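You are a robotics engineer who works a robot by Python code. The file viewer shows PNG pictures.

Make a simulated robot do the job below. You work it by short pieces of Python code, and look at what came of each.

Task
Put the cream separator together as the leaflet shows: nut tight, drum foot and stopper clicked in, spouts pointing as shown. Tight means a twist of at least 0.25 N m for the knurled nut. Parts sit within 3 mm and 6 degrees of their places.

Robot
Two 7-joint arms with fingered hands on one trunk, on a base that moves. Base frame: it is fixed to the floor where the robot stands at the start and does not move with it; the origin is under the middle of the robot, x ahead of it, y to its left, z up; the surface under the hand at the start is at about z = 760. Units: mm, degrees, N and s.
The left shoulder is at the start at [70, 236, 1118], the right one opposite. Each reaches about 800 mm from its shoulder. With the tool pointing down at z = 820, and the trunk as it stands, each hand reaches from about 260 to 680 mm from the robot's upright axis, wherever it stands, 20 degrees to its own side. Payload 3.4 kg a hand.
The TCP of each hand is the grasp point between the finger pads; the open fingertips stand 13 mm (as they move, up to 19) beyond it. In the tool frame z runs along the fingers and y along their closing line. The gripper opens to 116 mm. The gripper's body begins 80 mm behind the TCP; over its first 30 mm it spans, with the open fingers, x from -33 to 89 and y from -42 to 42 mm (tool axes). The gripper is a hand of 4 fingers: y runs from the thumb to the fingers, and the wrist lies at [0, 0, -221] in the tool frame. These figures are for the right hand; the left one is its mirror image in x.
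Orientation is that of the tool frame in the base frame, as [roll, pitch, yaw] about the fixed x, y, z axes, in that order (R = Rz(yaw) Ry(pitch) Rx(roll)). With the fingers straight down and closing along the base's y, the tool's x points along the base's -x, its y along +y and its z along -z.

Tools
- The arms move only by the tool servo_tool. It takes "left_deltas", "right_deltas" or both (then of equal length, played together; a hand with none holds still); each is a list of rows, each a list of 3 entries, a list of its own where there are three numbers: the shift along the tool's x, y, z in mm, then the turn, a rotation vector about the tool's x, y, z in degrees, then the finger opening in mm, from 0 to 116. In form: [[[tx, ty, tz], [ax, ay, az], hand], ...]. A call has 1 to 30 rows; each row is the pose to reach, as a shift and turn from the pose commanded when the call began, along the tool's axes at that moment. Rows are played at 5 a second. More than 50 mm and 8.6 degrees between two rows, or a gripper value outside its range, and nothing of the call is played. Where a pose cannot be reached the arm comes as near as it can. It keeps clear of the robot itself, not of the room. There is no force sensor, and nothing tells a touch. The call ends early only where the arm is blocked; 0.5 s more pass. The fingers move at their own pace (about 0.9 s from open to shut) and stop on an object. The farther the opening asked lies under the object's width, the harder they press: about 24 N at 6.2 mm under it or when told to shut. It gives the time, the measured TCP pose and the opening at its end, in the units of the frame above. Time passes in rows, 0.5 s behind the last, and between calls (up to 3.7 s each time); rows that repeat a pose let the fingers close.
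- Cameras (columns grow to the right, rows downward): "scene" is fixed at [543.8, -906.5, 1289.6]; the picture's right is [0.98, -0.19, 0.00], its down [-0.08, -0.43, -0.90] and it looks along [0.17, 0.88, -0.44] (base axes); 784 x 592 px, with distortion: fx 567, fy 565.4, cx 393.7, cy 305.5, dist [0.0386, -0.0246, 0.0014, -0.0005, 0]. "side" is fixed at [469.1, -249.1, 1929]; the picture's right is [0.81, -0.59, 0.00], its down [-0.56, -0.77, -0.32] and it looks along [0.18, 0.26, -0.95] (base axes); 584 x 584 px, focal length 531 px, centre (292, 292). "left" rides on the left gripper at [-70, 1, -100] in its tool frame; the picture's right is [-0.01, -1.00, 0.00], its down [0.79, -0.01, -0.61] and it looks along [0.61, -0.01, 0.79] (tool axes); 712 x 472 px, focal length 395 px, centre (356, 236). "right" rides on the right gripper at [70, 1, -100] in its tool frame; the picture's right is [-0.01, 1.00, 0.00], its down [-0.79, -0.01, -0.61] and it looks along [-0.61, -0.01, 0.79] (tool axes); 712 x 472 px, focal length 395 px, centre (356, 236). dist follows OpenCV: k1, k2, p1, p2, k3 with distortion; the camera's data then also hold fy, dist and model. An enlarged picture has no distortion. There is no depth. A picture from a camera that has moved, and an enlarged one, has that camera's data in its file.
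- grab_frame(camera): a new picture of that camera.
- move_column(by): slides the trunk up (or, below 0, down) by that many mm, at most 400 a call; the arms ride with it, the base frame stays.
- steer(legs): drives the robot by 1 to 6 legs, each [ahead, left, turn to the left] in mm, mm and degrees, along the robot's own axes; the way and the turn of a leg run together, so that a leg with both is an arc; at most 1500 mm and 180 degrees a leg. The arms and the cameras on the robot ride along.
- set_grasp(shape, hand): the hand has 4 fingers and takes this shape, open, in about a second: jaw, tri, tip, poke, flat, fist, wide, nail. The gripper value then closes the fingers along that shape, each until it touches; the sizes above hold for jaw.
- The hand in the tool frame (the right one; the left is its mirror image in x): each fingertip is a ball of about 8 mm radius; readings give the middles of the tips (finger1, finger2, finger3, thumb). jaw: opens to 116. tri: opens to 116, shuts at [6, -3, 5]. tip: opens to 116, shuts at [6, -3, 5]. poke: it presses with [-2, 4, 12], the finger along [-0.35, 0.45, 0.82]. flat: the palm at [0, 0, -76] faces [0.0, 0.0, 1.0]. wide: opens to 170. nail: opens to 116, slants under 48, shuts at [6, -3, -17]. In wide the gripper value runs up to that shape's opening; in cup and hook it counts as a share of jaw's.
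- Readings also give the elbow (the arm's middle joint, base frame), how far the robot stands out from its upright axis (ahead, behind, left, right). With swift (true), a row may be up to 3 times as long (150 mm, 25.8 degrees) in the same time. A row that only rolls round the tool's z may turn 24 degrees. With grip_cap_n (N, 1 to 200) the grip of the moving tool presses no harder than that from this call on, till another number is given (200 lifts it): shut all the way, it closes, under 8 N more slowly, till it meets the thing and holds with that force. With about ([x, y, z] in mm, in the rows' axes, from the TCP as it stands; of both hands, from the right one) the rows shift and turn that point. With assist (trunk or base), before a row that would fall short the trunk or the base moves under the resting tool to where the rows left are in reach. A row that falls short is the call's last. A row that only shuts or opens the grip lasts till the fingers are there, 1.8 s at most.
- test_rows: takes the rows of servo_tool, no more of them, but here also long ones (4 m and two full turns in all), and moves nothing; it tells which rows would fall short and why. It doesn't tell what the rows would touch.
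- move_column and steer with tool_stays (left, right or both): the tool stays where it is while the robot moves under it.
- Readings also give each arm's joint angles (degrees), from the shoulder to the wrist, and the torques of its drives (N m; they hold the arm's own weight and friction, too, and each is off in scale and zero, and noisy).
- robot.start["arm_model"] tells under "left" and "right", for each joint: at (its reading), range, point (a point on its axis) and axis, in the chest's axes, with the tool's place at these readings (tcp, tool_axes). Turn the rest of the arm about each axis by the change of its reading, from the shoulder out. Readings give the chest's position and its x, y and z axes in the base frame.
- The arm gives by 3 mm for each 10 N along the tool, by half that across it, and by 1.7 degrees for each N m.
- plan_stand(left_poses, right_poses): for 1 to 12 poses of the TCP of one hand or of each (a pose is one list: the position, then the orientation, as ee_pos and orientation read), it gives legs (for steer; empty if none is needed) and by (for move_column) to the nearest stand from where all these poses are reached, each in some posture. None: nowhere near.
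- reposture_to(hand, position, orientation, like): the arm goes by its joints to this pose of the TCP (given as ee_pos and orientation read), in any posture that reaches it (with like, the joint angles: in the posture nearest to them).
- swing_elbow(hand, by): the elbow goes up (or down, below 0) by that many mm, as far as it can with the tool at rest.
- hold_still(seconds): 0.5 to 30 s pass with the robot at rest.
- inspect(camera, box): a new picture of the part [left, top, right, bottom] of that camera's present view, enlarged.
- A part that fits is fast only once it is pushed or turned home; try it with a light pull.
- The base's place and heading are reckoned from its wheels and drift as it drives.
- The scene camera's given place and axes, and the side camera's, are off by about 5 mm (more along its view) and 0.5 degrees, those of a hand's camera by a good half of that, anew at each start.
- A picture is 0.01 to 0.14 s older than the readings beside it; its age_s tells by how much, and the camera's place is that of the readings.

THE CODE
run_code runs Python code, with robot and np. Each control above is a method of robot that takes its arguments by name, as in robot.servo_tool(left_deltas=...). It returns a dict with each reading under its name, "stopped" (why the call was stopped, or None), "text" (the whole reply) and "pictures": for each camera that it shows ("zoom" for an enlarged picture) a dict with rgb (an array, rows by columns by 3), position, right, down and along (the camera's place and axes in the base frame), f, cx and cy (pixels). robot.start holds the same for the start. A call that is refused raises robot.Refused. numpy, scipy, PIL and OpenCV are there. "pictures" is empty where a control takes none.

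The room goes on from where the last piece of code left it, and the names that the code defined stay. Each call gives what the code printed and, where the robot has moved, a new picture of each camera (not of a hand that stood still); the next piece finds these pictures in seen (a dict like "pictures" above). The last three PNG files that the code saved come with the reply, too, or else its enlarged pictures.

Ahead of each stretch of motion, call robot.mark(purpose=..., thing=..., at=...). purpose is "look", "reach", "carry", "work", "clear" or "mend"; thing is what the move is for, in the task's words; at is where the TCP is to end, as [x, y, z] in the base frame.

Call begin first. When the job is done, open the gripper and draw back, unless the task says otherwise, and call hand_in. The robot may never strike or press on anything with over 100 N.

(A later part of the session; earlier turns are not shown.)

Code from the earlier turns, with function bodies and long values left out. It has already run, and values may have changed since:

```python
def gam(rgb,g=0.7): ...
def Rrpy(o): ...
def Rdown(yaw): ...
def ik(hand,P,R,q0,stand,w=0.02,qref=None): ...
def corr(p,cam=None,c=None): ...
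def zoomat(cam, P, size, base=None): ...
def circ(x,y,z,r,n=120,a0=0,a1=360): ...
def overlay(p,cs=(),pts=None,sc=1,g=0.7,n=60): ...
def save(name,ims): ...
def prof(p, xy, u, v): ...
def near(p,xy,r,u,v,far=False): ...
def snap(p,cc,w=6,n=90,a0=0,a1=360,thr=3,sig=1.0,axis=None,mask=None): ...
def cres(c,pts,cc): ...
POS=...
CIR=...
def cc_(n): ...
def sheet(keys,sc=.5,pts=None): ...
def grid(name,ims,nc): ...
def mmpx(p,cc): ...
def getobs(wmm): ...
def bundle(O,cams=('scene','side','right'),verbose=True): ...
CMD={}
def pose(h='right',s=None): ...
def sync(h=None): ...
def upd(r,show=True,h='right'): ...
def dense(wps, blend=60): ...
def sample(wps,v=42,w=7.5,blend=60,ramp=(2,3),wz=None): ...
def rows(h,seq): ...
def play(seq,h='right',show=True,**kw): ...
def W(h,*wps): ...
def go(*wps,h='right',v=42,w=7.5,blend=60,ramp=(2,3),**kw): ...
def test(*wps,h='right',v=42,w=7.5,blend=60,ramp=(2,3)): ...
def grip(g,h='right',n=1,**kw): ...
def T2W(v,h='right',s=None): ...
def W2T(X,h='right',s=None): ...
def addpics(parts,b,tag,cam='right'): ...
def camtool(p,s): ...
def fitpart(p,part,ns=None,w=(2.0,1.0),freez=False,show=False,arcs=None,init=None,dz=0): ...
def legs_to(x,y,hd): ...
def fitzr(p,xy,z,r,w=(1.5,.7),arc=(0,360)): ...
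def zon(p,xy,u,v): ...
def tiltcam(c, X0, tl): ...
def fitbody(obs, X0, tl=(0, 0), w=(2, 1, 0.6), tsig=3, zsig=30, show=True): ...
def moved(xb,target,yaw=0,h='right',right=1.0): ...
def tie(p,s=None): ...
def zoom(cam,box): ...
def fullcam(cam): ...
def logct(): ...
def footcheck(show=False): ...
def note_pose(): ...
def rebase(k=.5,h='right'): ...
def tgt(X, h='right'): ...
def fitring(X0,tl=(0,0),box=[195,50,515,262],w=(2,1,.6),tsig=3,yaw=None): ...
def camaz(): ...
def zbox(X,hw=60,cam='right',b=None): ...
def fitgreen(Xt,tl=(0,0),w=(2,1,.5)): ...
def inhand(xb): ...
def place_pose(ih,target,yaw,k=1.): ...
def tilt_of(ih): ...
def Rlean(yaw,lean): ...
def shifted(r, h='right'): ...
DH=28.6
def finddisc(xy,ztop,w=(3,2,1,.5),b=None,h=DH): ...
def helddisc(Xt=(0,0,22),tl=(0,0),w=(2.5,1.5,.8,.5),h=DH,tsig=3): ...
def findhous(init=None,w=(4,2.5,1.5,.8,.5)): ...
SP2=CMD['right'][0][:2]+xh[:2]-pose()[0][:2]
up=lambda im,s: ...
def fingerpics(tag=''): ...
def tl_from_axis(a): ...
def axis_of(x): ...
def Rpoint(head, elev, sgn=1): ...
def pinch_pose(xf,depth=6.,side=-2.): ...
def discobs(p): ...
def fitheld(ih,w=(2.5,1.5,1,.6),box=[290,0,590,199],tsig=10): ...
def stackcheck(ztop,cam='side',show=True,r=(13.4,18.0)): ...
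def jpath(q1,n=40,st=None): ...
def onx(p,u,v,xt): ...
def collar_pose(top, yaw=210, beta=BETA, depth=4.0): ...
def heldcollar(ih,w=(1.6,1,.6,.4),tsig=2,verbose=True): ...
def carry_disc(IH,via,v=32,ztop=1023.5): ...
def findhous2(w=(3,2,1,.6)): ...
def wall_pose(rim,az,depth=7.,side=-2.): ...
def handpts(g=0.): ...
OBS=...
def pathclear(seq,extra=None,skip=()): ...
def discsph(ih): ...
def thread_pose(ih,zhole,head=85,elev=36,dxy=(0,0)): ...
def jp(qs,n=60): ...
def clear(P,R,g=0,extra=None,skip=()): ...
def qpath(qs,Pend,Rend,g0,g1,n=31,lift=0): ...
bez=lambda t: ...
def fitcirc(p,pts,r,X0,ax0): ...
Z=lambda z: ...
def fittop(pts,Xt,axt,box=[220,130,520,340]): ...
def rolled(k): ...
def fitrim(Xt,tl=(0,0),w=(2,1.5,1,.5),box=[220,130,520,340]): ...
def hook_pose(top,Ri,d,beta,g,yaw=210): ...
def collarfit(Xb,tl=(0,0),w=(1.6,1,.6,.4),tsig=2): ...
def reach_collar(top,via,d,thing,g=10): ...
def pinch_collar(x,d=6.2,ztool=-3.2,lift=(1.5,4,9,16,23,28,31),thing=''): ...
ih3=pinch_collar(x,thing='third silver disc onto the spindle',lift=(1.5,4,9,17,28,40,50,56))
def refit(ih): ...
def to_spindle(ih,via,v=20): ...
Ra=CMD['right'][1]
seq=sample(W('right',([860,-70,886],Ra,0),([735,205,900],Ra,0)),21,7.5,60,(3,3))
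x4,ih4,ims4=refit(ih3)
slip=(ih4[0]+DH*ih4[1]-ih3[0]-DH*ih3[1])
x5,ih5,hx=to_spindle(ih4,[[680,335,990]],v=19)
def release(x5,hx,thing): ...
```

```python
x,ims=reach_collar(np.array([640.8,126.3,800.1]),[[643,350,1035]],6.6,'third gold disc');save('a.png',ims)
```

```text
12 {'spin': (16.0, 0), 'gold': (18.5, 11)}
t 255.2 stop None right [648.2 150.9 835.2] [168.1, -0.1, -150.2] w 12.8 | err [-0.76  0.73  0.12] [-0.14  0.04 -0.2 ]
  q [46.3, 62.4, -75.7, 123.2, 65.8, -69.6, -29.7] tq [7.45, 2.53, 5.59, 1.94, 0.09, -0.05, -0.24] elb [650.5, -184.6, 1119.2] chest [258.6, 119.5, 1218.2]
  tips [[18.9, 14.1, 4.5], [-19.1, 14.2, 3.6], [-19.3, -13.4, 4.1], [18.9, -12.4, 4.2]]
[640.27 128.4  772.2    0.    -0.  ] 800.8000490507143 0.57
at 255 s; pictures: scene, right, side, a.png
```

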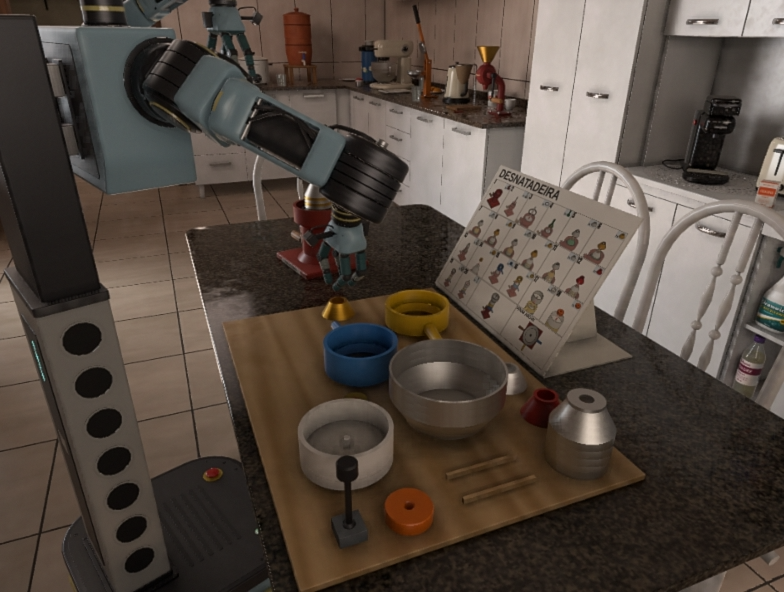

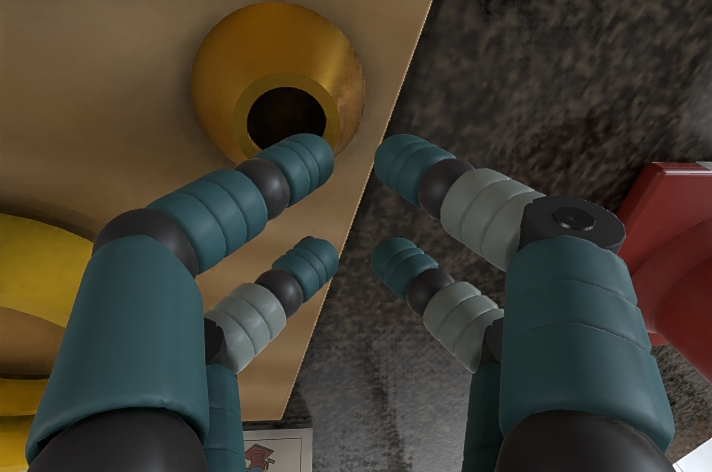

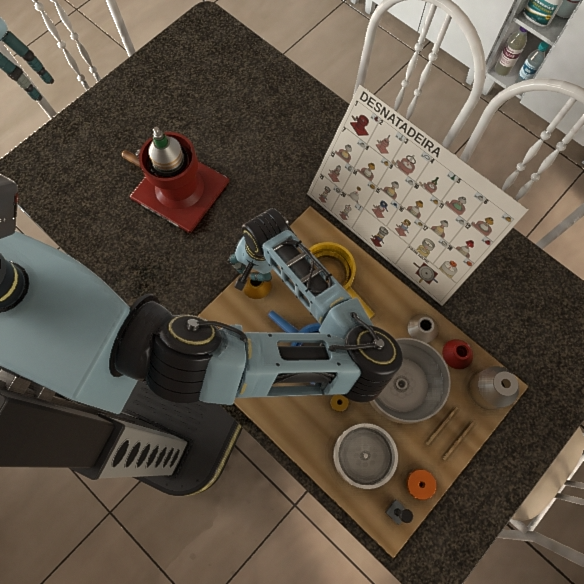

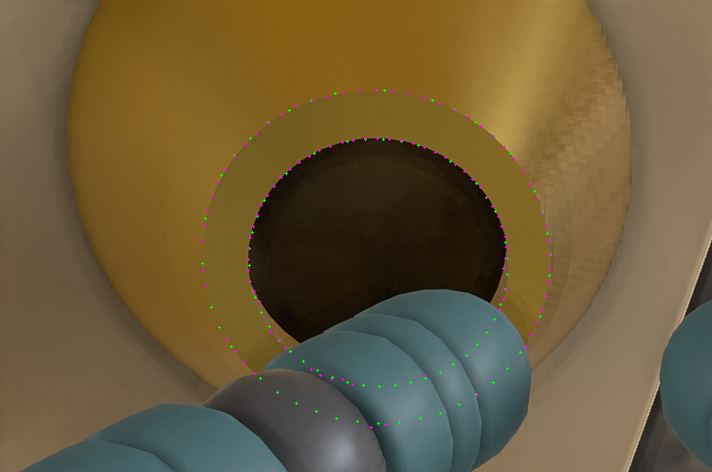

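```python
ih3=pinch_collar(x,d=6.8,ztool=-4.0,thing='third gold disc onto the spindle',lift=(1.5,4,9,16,21))
```

```text
disc [639.88 126.92 772.14  -0.01   0.19] 0.29 top in tool [ 19.58 -16.72  -1.41] beta 11.9 side -0.1 thumb(R,d) (5.4, 4.6) finger (31.4, -0.6)
correction [ 0.06 -0.66 -2.78]
disc [639.3  129.04 771.84  -0.15   0.17] 0.3 top in tool [ 19.21 -14.03  -3.58] beta 12.0 side -0.1 thumb(R,d) (8.6, 6.1) finger (23.9, 3.2)
t 259.2 stop None right [649.5 149.9 821.4] [168.2, 0.0, -150.3] w 1.5 | err [ 0.25 -0.97  1.72] [-0.17 -0.1  -0.3 ]
  q [44.8, 61.2, -76.1, 121.1, 64.2, -68.3, -30.3] tq [7.96, 3.1, 5.87, 2.57, 0.22, -0.06, -0.29] elb [649.1, -186.1, 1110.6] chest [258.6, 119.6, 1218.2]
  tips [[19.3, 8.7, 4.5], [-19.5, 5.0, 4.1], [-18.4, -6.6, 3.7], [17.1, -7.1, 4.1]]
disc [640.47 127.21 793.46  -1.13  -0.85] 0.49 top in tool [ 19.17 -14.1   -3.61] beta 13.2 side 0.2 thumb(R,d) (8.8, 5.9) finger (24.1, 2.7)
at 259 s; pictures: scene, right, side, a.png
```

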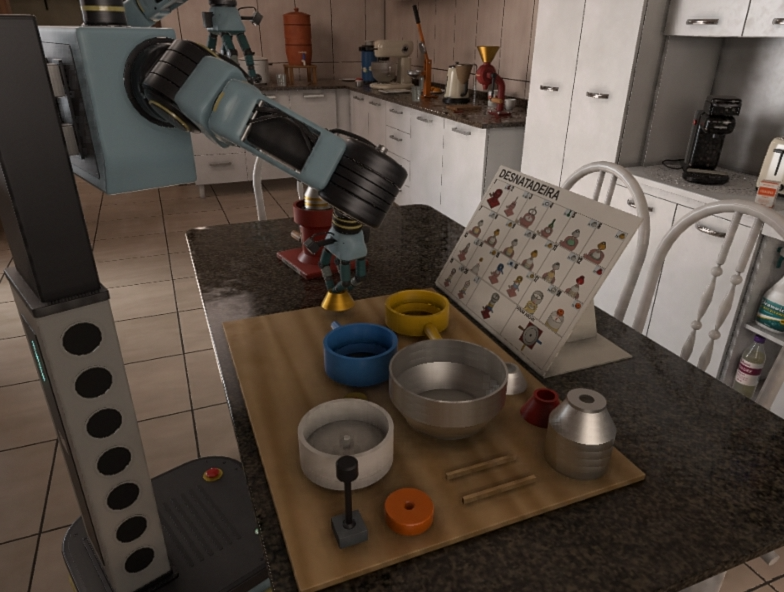

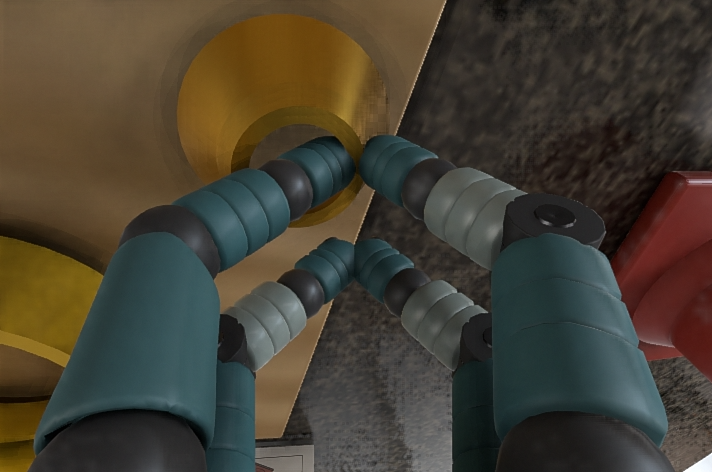

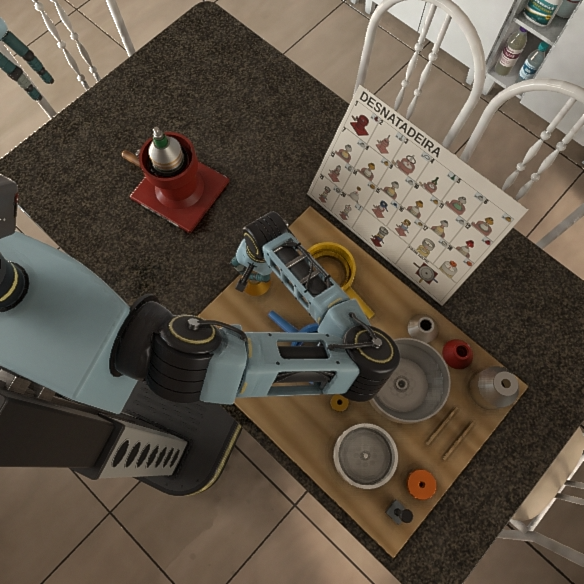

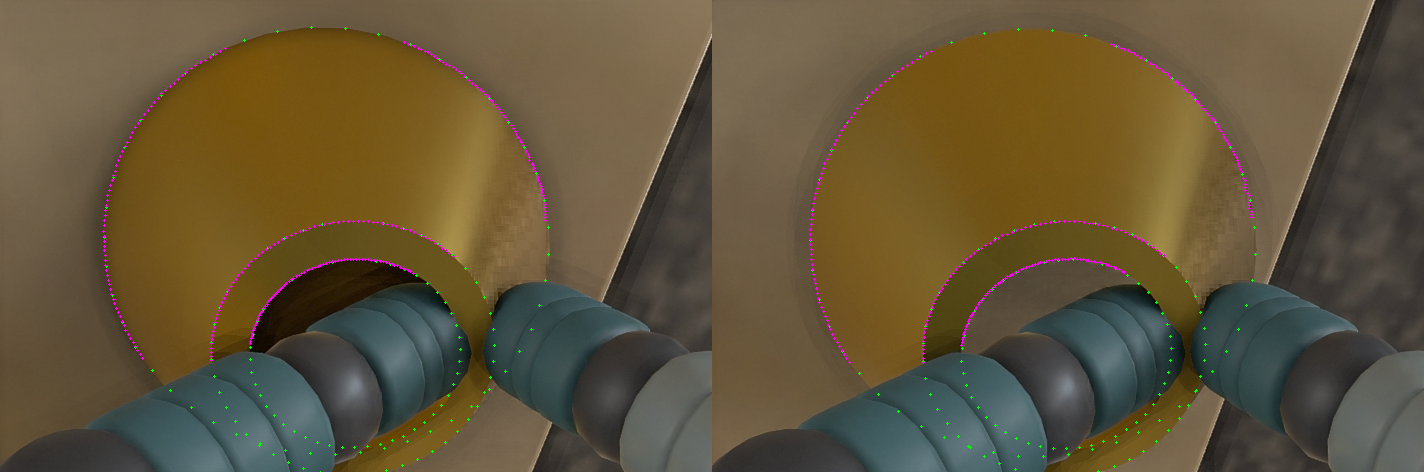

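```python
def to_spindle(ih,via,v=20):
    zt=1023.8-(ih[0]+DH*ih[1])[2]
    Pe,Re=place_pose(ih,[SP2[0]-.6,SP2[1]+.2,zt-DH],210)
    wp=[(p_,Ra,0) for p_ in via]+[(Pe+[4,-52,28],Re,0),(Pe+[0,0,23],Re,0),(Pe,Re,0)]
    seq=sample(W('right',*wp),v,7.5,[80]*len(via)+[35,12],(3,4));pc=pathclear(seq[:-5],discsph(ih));print(len(seq),pc)
    assert min(v[0] for v in pc.values())>3
    play(seq);x5,ih5,ims5=refit(ih);h=findhous();save('a.png',ims5+h[1]);print('off axis',x5[:2]-h[0][:2]);return x5,ih5,h[0]
OBS.pop('gold');OBS['cone']=(*SP2,20,980);OBS['cone2']=(*SP2,28,965);OBS['cone3']=(*SP2,35,951)
Ra=CMD['right'][1]
x5,ih5,hx=to_spindle(ih3,[[645,290,960]],v=20)
```

```text
25 {'table': (20.5, 0), 'cone': (35.4, 17), 'spin': (12.9, 19)}
t 265.4 stop None right [ 637.8  468.6 1025.6] [167.0, -0.1, -150.1] w 1.4 | err [ 0.55 -0.34 -1.43] [-0.03 -0.11 -0.12]
  q [79.8, -3.4, -68.8, 62.7, 76.4, -92.4, -26.6] tq [13.34, -1.53, 6.4, 2.27, 0.24, -0.03, -0.25] elb [648.0, 127.2, 1177.9] chest [258.7, 122.0, 1216.2]
  tips [[19.3, 8.7, 4.5], [-19.5, 5.0, 4.1], [-18.4, -6.6, 3.7], [18.6, -6.4, 4.6]]
disc [626.83 445.54 997.4   -0.74   0.8 ] 0.41 top in tool [ 20.48 -13.96  -3.59] beta 13.2 side -1.0 thumb(R,d) (9.4, 6.2) finger (23.9, 2.7)
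housing [629.01 445.7    0.2   -0.    -0.  ] 0.33
off axis [-2.18 -0.17]
at 265 s; pictures: scene, right, side, a.png
```

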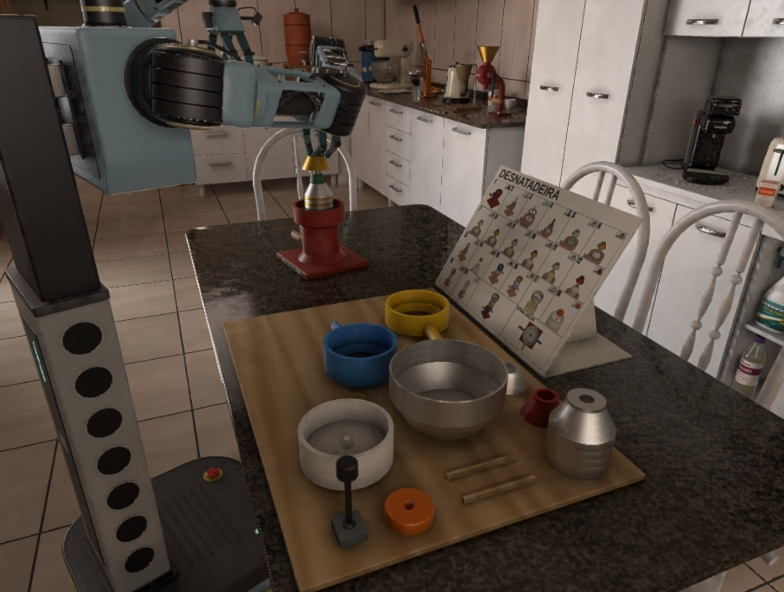

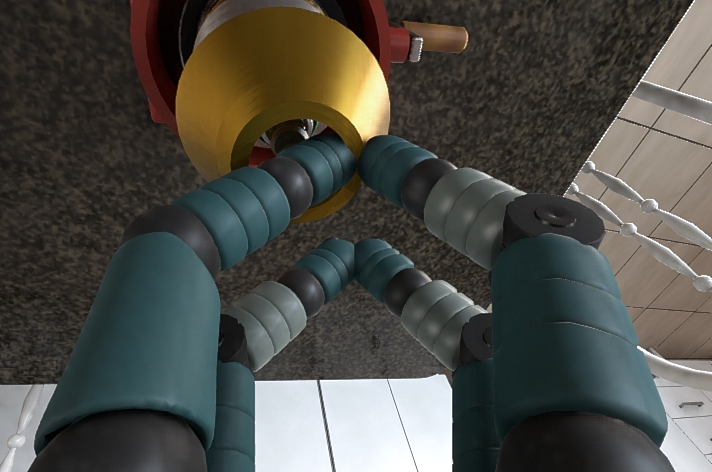

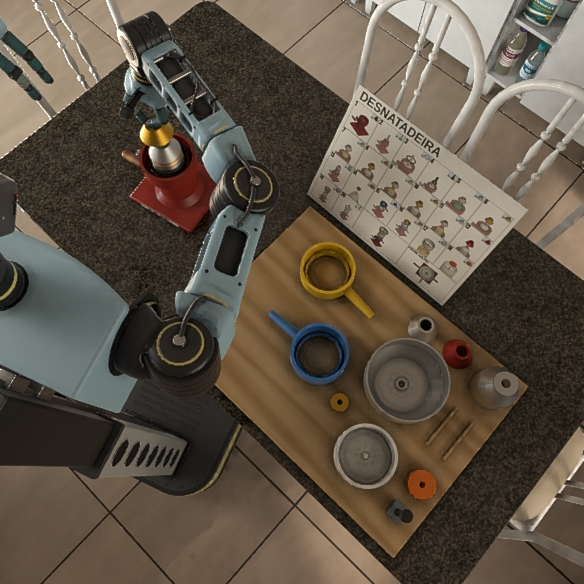

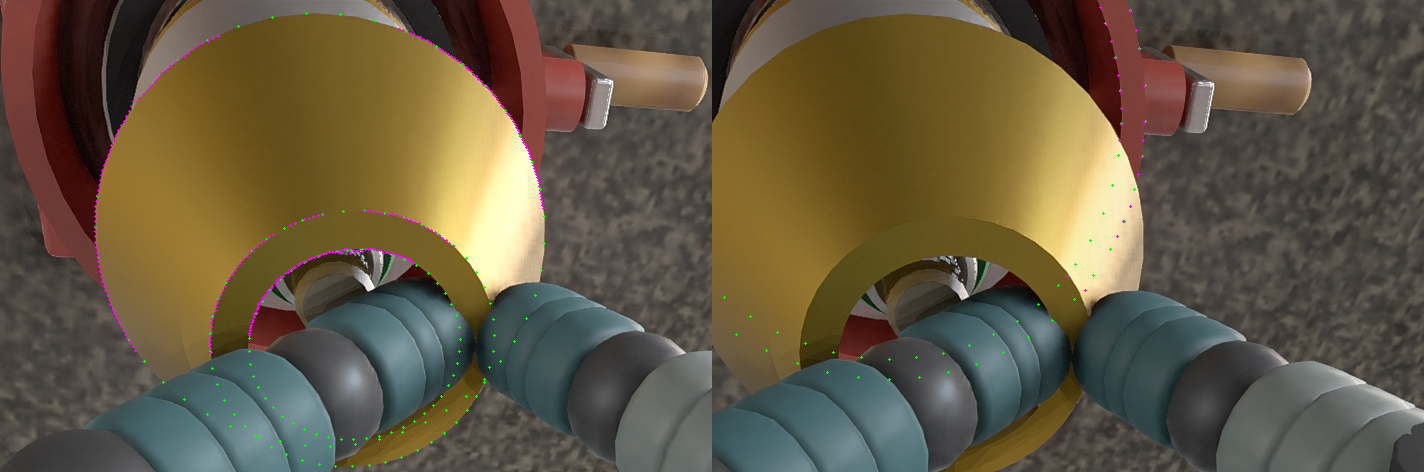

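```python
def release(x5,hx,thing,zb=996.,aim=(-.3,.4)):
    Pc,Rc=CMD['right'];d=np.r_[np.array(aim)-(x5[:2]-hx[:2]),0]*.9;d[2]=np.clip(zb-x5[2],-1.5,1.5)*.8;Pc=Pc+d
    robot.mark(purpose='clear',thing=thing,at=(Pc+[0,0,16]).round(1).tolist())
    pre=[(Pc,Rc,0)]*2 if np.linalg.norm(d)>.7 else []
    play(pre+[(Pc,Rc,8),(Pc,Rc,8),(Pc+[0,0,1],Rc,8),(Pc+[0,0,7],Rc,8),(Pc+[0,0,16],Rc,8)])
    sc=fullcam('scene');a=zoomat('scene',[630.5,440.9,970],70,sc);save('a.png',gam(a['rgb']))
release(x5,hx,'third gold disc',zb=997.8,aim=(-.5,.8))
```

```text
t 267.8 stop None right [ 638.7  470.1 1042.9] [167.0, -0.2, -150.1] w 8.6 | err [-0.06  0.28 -0.44] [-0.08 -0.02 -0.12]
  q [81.5, -4.1, -67.6, 61.6, 77.1, -94.0, -26.8] tq [13.99, -1.34, 6.22, 2.07, 0.17, -0.02, -0.23] elb [643.8, 127.9, 1188.2] chest [258.6, 122.1, 1216.2]
  tips [[19.7, 12.7, 4.2], [-19.4, 11.9, 5.1], [-18.6, -12.1, 4.9], [18.9, -12.3, 3.6]]
at 268 s; pictures: scene, right, side, a.png
```

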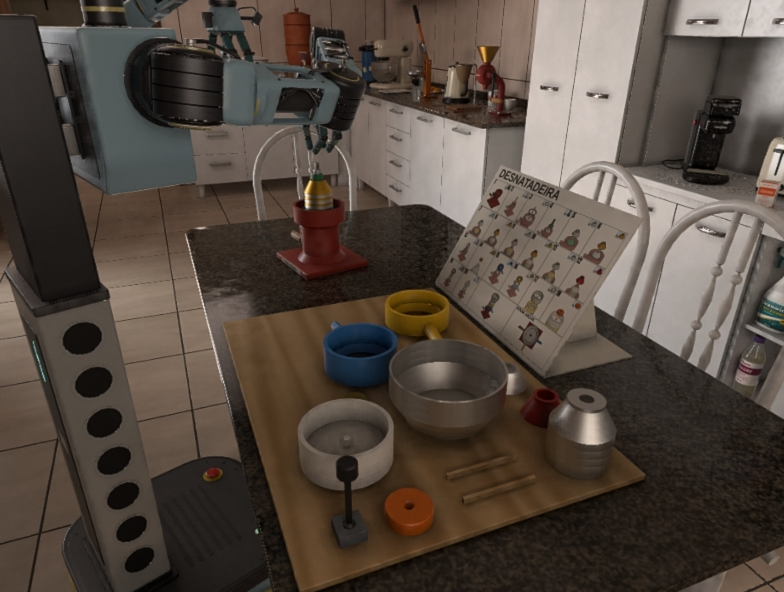

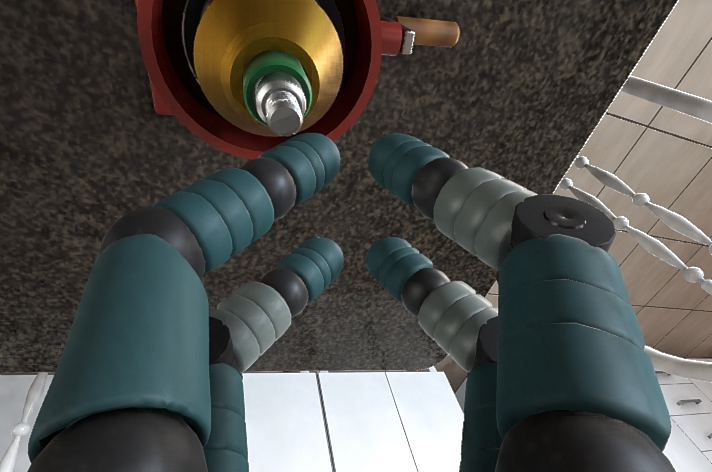

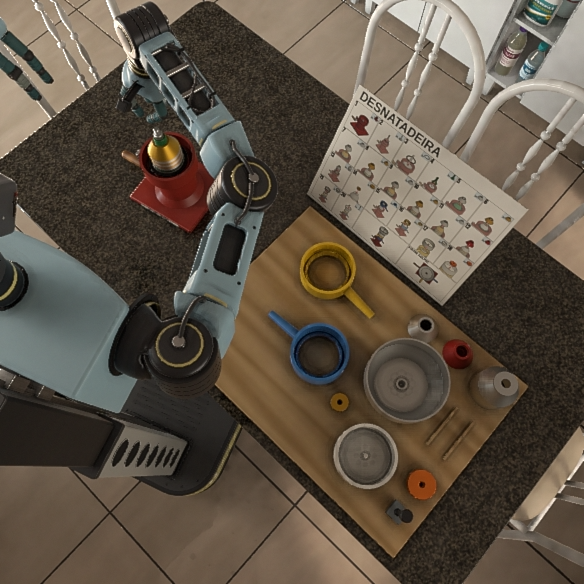

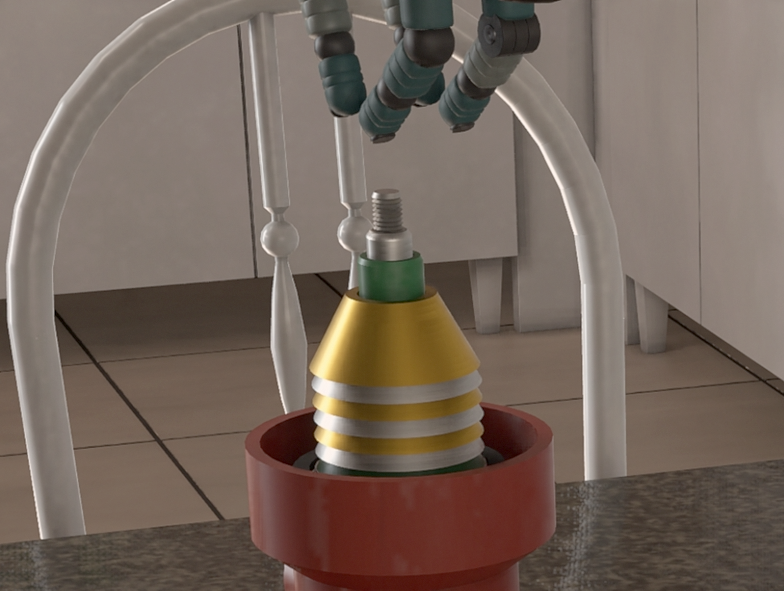

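```python
OBS['sil']=(887,-174,34,800)
x,ims=reach_collar(np.array([886.6,-174.3,800.1]),[[690,300,1040]],6.6,'fourth silver disc');save('a.png',ims)
```

```text
19 {'spin': (17.5, 0), 'sil': (18.5, 18)}
t 273.1 stop None right [ 895.3 -150.6  835.9] [167.8, -0.2, -150.1] w 12.0 | err [ 0.54 -0.17  0.82] [ 0.07  0.27 -0.1 ]
  q [41.9, 75.2, -59.7, 61.6, 100.2, -73.7, -109.4] tq [7.57, 7.84, 6.19, -0.22, 0.1, -0.33, -0.36] elb [632.3, -233.2, 1157.3] chest [260.5, 118.1, 1217.5]
  tips [[18.8, 12.5, 5.4], [-18.9, 14.3, 5.2], [-18.4, -13.8, 5.1], [19.3, -14.4, 3.9]]
[ 887.74 -173.62  772.11    0.     -0.  ] 800.7129817037162 0.41
at 273 s; pictures: scene, right, side, a.png
```

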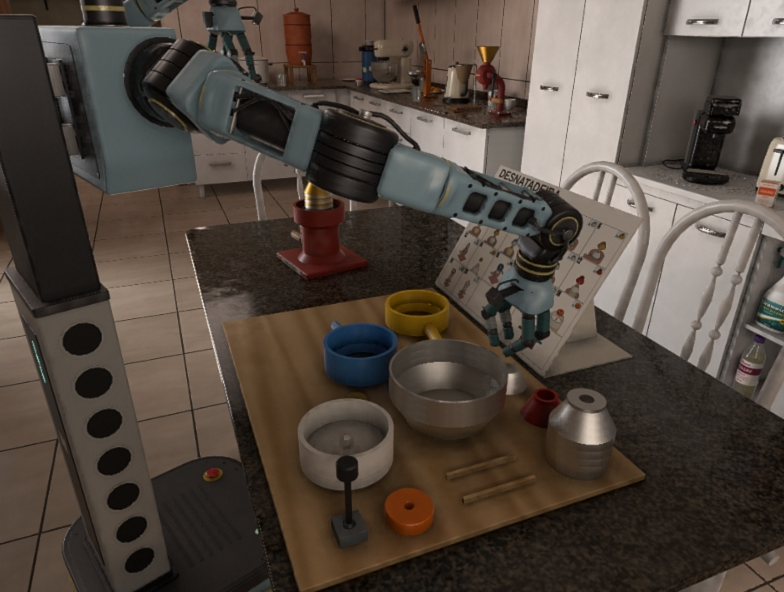

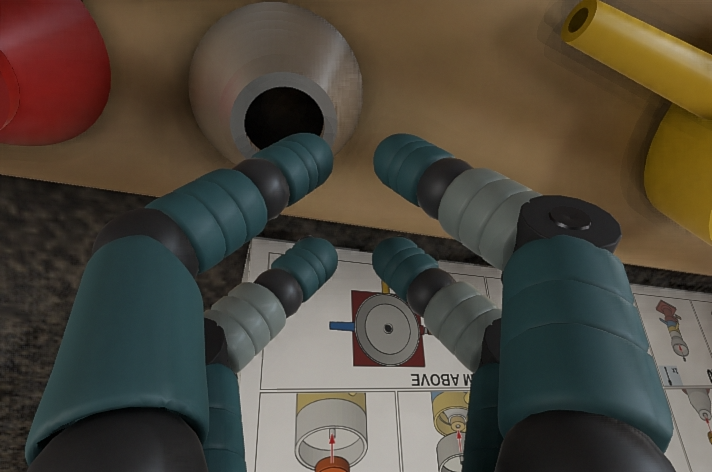

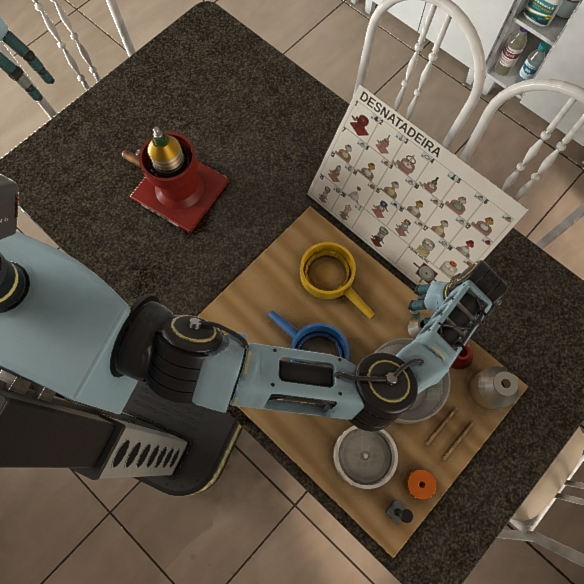

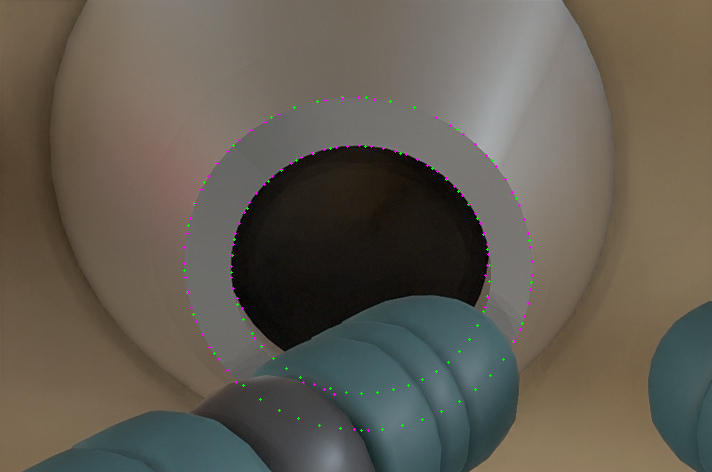

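```python
ih3=pinch_collar(x,d=6.8,ztool=-4.0,thing='fourth silver disc onto the spindle',lift=(1.5,4,9,17,28,41,53,60))
```

```text
disc [ 886.05 -173.86  771.7     0.08    0.19] 0.26 top in tool [ 19.23 -16.27  -1.77] beta 12.1 side -0.0 thumb(R,d) (3.0, 5.2) finger (29.6, 1.0)
correction [ 0.18 -0.18 -2.33]
disc [ 885.91 -173.41  771.75    0.04    0.25] 0.26 top in tool [ 19.55 -15.55  -3.88] beta 12.1 side 0.0 thumb(R,d) (8.8, 4.5) finger (25.4, 2.7)
t 277.9 stop None right [ 894.2 -150.6  859.2] [167.8, -0.1, -150.1] w 3.8 | err [-1.34 -0.84  0.86] [ 0.12  0.19 -0.1 ]
  q [42.2, 77.4, -57.4, 64.6, 99.7, -76.3, -107.7] tq [7.87, 8.7, 6.54, 0.07, 0.27, -0.34, -0.29] elb [626.8, -239.1, 1167.0] chest [260.5, 118.0, 1217.5]
  tips [[19.2, 6.5, 4.1], [-18.4, 5.8, 2.4], [-18.8, -4.6, 2.3], [18.7, -8.6, 4.3]]
disc [ 884.62 -174.96  830.7    -0.53    0.41] 0.41 top in tool [ 20.14 -15.84  -3.48] beta 12.5 side -0.5 thumb(R,d) (8.9, 6.0) finger (23.5, 2.6)
at 278 s; pictures: scene, right, side, a.png
```

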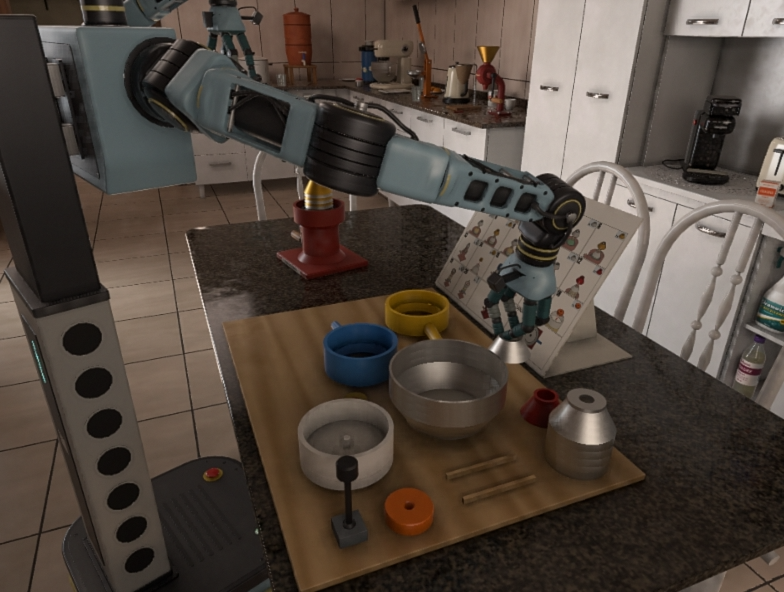

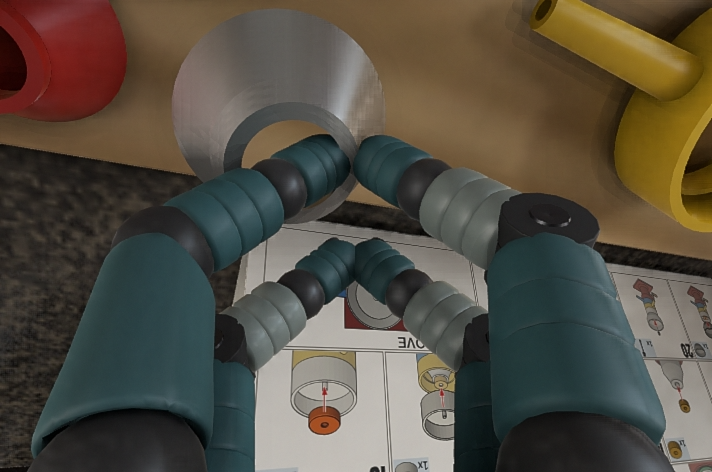

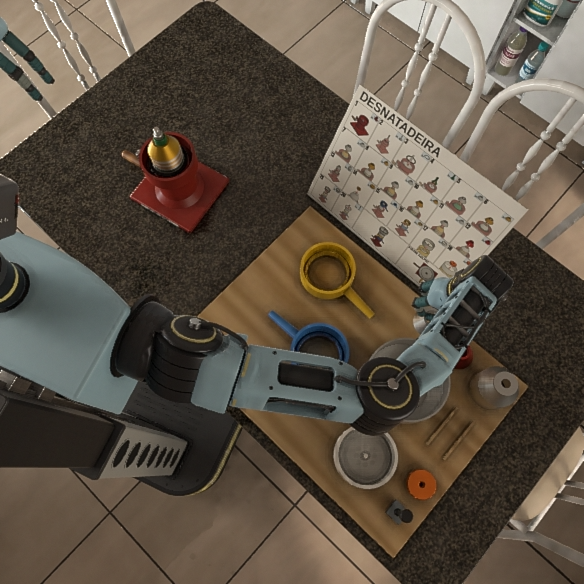

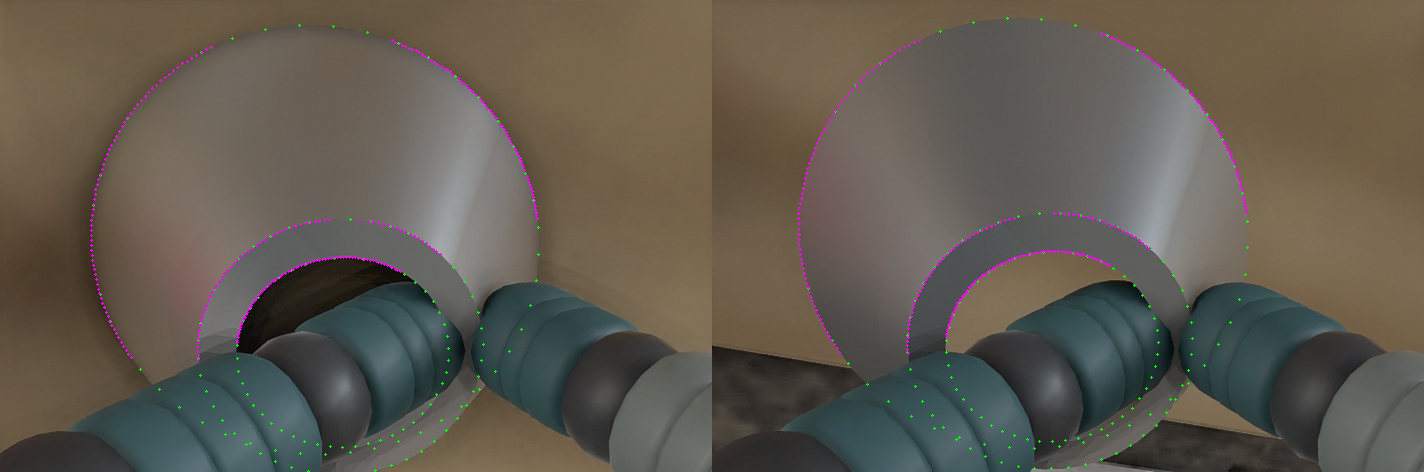

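```python
OBS.pop('sil');Ra=CMD['right'][1]
seq=sample(W('right',([860,-70,886],Ra,0),([735,205,900],Ra,0)),21,7.5,60,(3,3));print(len(seq),pathclear(seq,discsph(ih3)))
play(seq,show=False);x4,ih4,ims4=refit(ih3)
slip=(ih4[0]+DH*ih4[1]-ih3[0]-DH*ih3[1]);print('slip',slip)
if slip[2]<1.2 and np.linalg.norm(slip)<2: x5,ih5,hx=to_spindle(ih4,[[680,335,990]],v=20)
else: save('a.png',ims4)
```

```text
22 {'yel': (39.5, 8), 'bowl': (19.0, 0), 'red': (37.6, 0)}
disc [725.31 179.18 871.69  -3.6   -0.84] 0.39 top in tool [ 20.6  -15.37  -3.42] beta 15.7 side -1.0 thumb(R,d) (8.8, 5.6) finger (23.1, 1.3)
slip [0.46 0.47 0.06]
21 {'cone': (35.3, 13), 'spin': (12.6, 15)}
t 288.5 stop None right [ 637.2  471.  1027.5] [164.4, 1.1, -150.1] w 2.8 | err [-0.73  0.32 -0.89] [ 0.12 -0.1   0.03]
  q [78.0, -1.9, -67.1, 65.8, 74.8, -90.9, -26.2] tq [13.82, -1.43, 6.45, 2.21, 0.17, -0.02, -0.2] elb [652.2, 118.0, 1169.8] chest [258.4, 120.6, 1216.8]
  tips [[19.2, 6.5, 4.1], [-18.4, 5.8, 2.4], [-18.8, -4.6, 2.3], [18.7, -8.6, 4.3]]
disc [627.28 447.01 997.62  -0.4   -0.43] 0.36 top in tool [ 20.67 -15.23  -3.34] beta 16.2 side -0.9 thumb(R,d) (8.7, 5.5) finger (23.0, 1.1)
housing [628.52 445.88   0.05  -0.    -0.  ] 0.23
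off axis [-1.24  1.12]
at 289 s; pictures: scene, right, side, a.png
```

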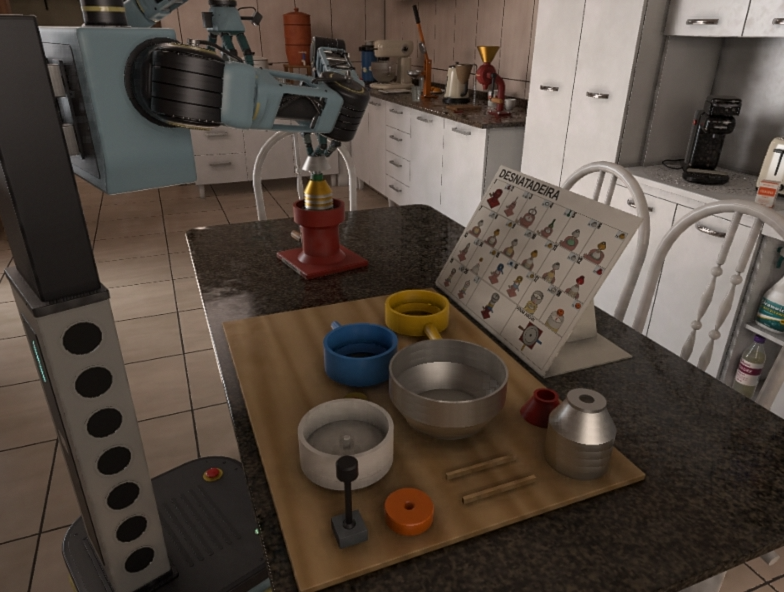

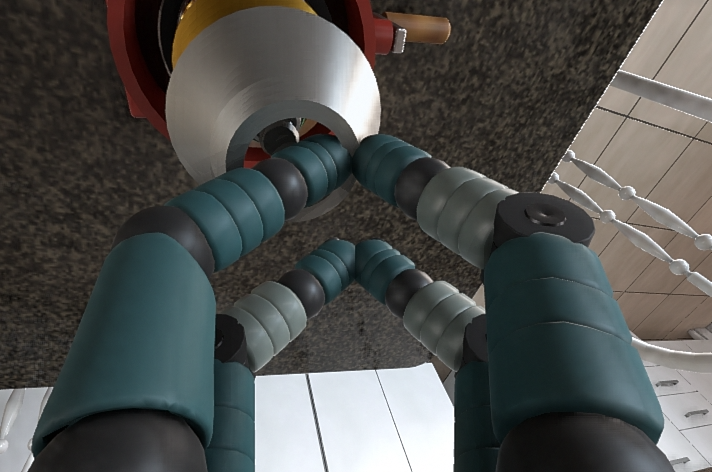

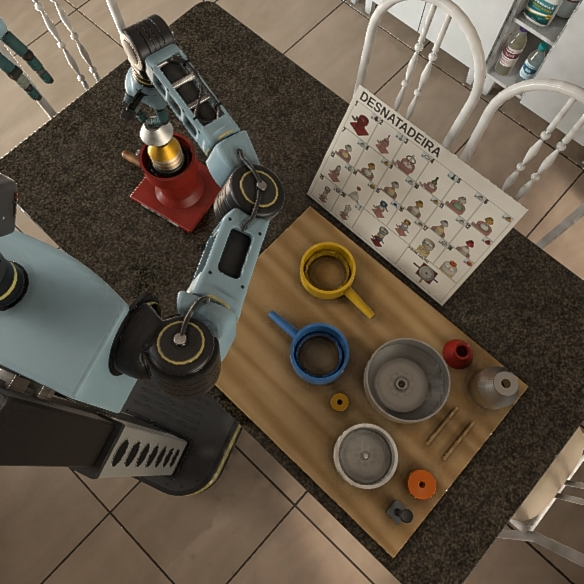

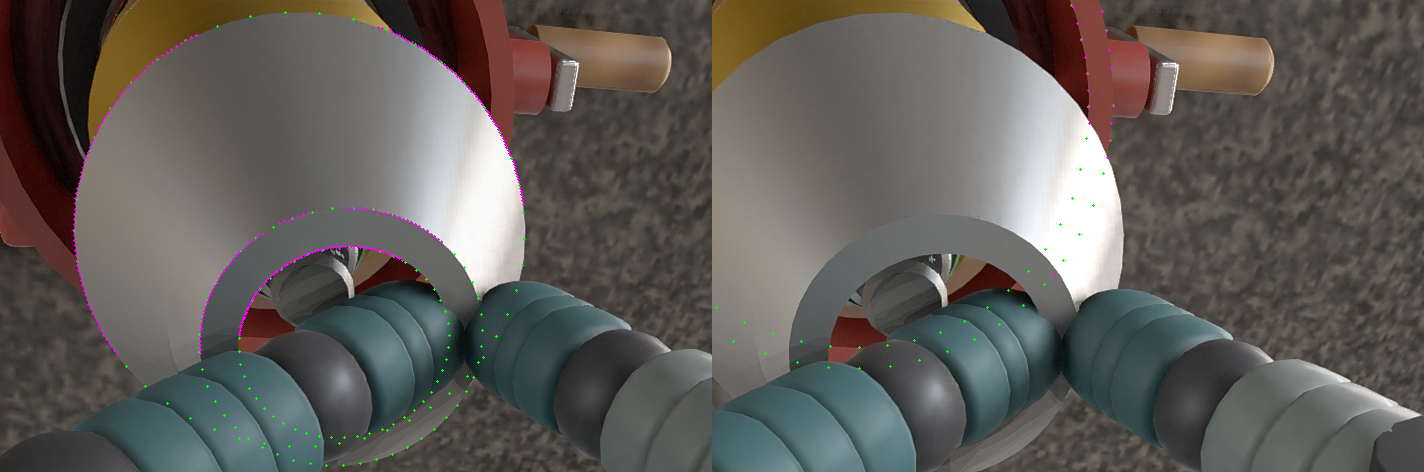

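```python
release(x5,hx,'fourth silver disc',zb=997.4,aim=(-.5,.8))
sc=fullcam('scene');a=zoomat('scene',[905,-270,795],45,sc);b=zoomat('side',[905,-270,795],50)
print(POS.keys()); print(CIR.get('red'),CIR.get('hood'),CIR.get('nut')); save('b.png',[gam(a['rgb']),gam(b['rgb'])])
```

```text
t 290.9 stop None right [ 637.7  470.7 1044.5] [164.4, 1.1, -150.1] w 7.7 | err [-0.9   0.31  0.29] [ 0.12 -0.1   0.03]
  q [79.5, -2.0, -66.0, 65.7, 75.5, -92.6, -26.0] tq [13.29, -1.14, 6.36, 2.06, 0.15, -0.04, -0.22] elb [649.6, 117.3, 1179.0] chest [258.3, 120.6, 1216.8]
  tips [[19.0, 11.9, 3.8], [-19.0, 11.8, 4.2], [-19.5, -12.5, 3.8], [19.3, -11.8, 5.3]]
dict_keys(['foot', 'ring', 'green', 'gold', 'silver', 'red', 'hood', 'nut', 'blue', 'yel', 'chamber', 'float', 'bowl', 'stopper', 'hous'])
None None None
at 291 s; pictures: scene, right, side, a.png, b.png
```

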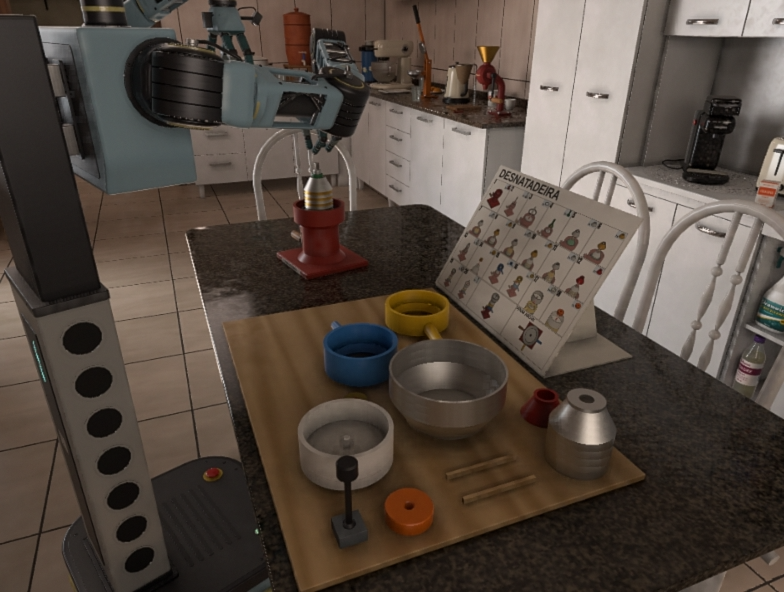

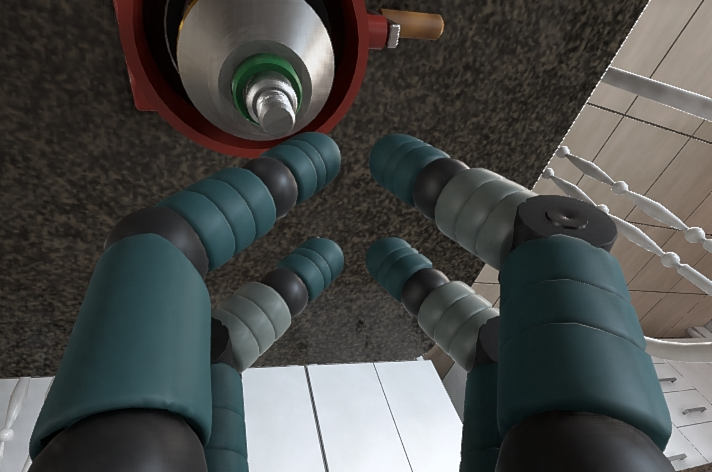

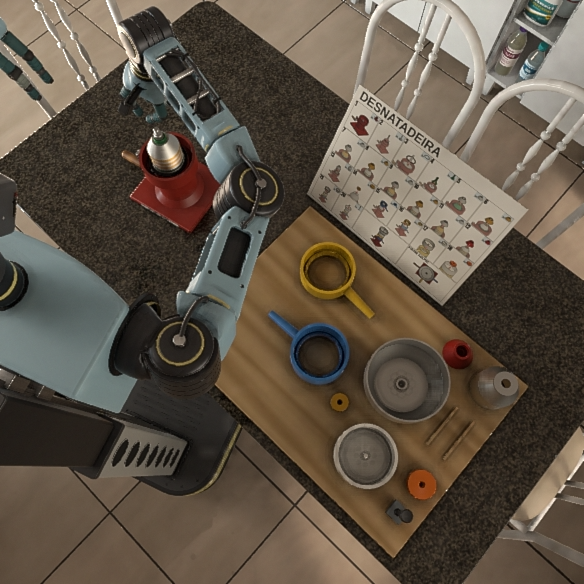

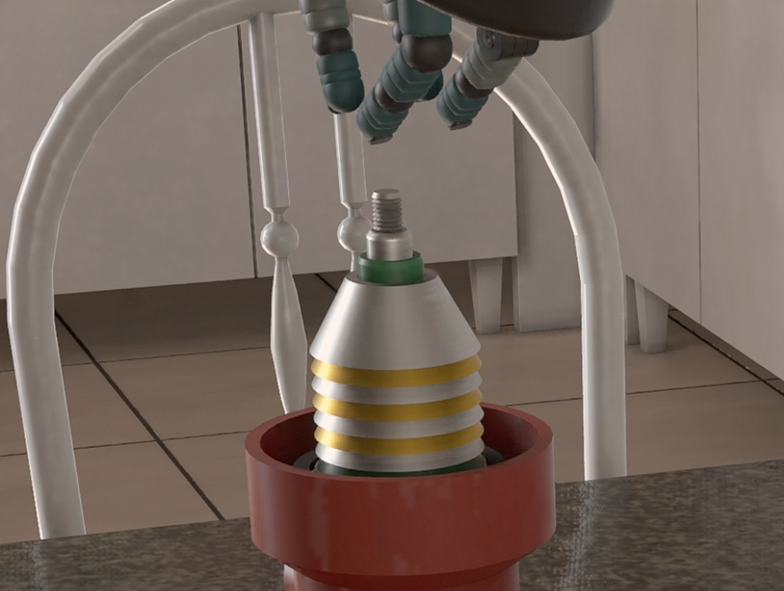

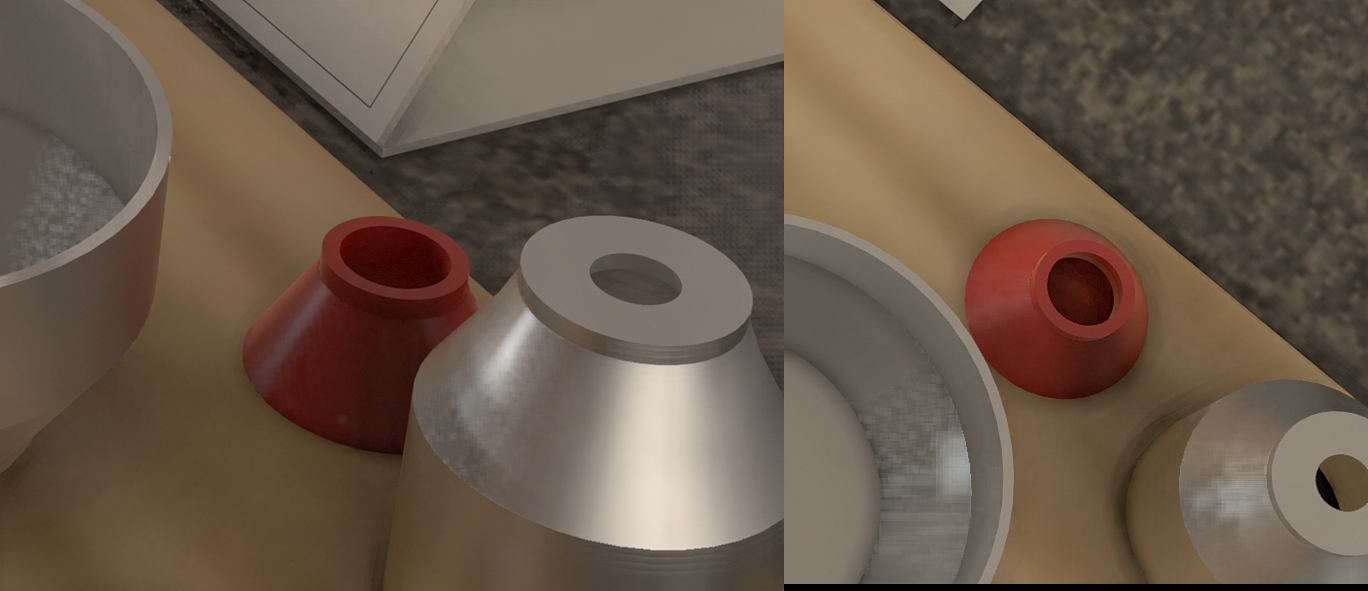

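```python
print({k:v for k,v in CIR.items()});print(POS)
RT=np.array([911.3,-262.4,807.0])
Pg,Rg=hook_pose(RT,4.5,5.5,6,10.8);Pk=Pg+[0,0,34]
print({k:round(float(v),1) for k,v in clear(Pg,Rg,11,skip=('red',)).items() if v<40})
seq=sample(W('right',([690,300,1040],Rg,11),(Pk+[-18,42,45],Rg,11),(Pk,Rg,11)),44,7.5,[120,25],(2,3));seq=[(s[0],s[1],11) for s in seq];print(len(seq),pathclear(seq))
print(robot.test_rows(right_deltas=rows('right',seq+[(Pg,Rg,11)]))['text'])
```

```text
{'foot.fl': [np.float64(782.6902470035277), np.float64(43.77659476721521)], 'foot.boss': [np.float64(786.6605022793065), np.float64(34.29694333481518)], 'foot.top': [np.float64(896.250138530334), 4.9], 'ring.o': [np.float64(776.4861377889133), np.float64(42.792769131715346)], 'ring.i': [np.float64(776.4861377889133), np.float64(35.82703681753947)], 'green.i': [np.float64(857.3665742151044), np.float64(9.336931305538817)], 'green.b': [np.float64(772.608179792161), np.float64(33.74914613287446)], 'gold.i': [np.float64(815.2592579864884), np.float64(13.404083078193274)], 'gold.o': [np.float64(815.2592579864884), np.float64(17.98374618352567)], 'silver.i': [np.float64(822.0973636502601), np.float64(13.401923443155026)], 'silver.o': [np.float64(822.0973636502601), np.float64(17.993755031573325)], 'red.i': [np.float64(807.3404685645124), np.float64(13.425986288879951)], 'red.o': [np.float64(807.3404685645124), np.float64(17.897389286682422)], 'hood.i': [np.float64(869.2352592318254), np.float64(9.455849107642836)], 'hood.o': [np.float64(869.2352592318254), np.float64(23.892304589618263)], 'nut.o': [np.float64(786.4731203676673), np.float64(18.691317339046595)], 'nut.i': [np.float64(786.4731203676673), np.float64(6.185251238065873)], 'blue.i': [np.float64(828.4010067653903), np.float64(55.560656899003895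)], 'blue.o': [np.float64(828.4010067653903), np.float64(61.654357825545446)], 'yel.i': [np.float64(818.3414725666613), np.float64(55.5925291327647)], 'yel.o': [np.float64(818.3414725666613), np.float64(61.66759994131352)], 'chamber.i': [np.float64(828.3629451975601), np.float64(55.622127813206205)], 'chamber.o': [np.float64(828.3629451975601), np.float64(61.67873911147835)], 'float.i': [np.float64(790.7469890529138), np.float64(6.8388677071149155)], 'bowl.i': [np.float64(854.8575936657327), np.float64(81.24793746947705)], 'bowl.o': [np.float64(854.8575936657327), np.float64(84.80280494583668)], 'hous.i': [910.2, np.float64(55.680622242056764)], 'hous.o': [910.2, np.float64(61.78586182133185)]}
{'foot': [np.float64(497.15442355701236), np.float64(40.79918504436415)], 'ring': [np.float64(516.2483173896624), np.float64(-72.82797246316873)], 'green': [558.3, -205.1], 'gold': [np.float64(638.9571967321244), np.float64(120.78832433694342)], 'silver': [np.float64(881.2441664929315), np.float64(-179.89403997001)], 'red': [np.float64(903.5905607278754), np.float64(-270.37292931197555)], 'hood': [np.float64(905.2344315566339), np.float64(-369.0416414974071)], 'nut': [np.float64(628.5237451955624), np.float64(-200.4777837992611)], 'blue': [np.float64(652.9613408601697), np.float64(-94.7717810302811)], 'yel': [np.float64(783.7561287820625), np.float64(47.99547587505305)], 'chamber': [np.float64(601.9429430578539), np.float64(-315.77734903844987)], 'float': [np.float64(661.5935719402369), np.float64(-427.12246519716257)], 'bowl': [np.float64(758.5386441808457), np.float64(-248.0849308493451)], 'stopper': [589, -439], 'hous': [np.float64(627.9), np.float64(447.9)]}
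{'table': 20.4, 'bowl': 24.9, 'hood': 22.1}
21 {'spin': (17.3, 0), 'bowl': (29.9, 18), 'hood': (22.6, 20), 'red': (19.4, 20)}
every row is in reach
right fingertips at the last pose, as now bent (base frame): [[896.0, -237.0, 806.0], [929.0, -218.0, 806.0], [941.0, -239.0, 803.0], [908.0, -258.0, 802.0]]
at 291 s; pictures: scene, side
```

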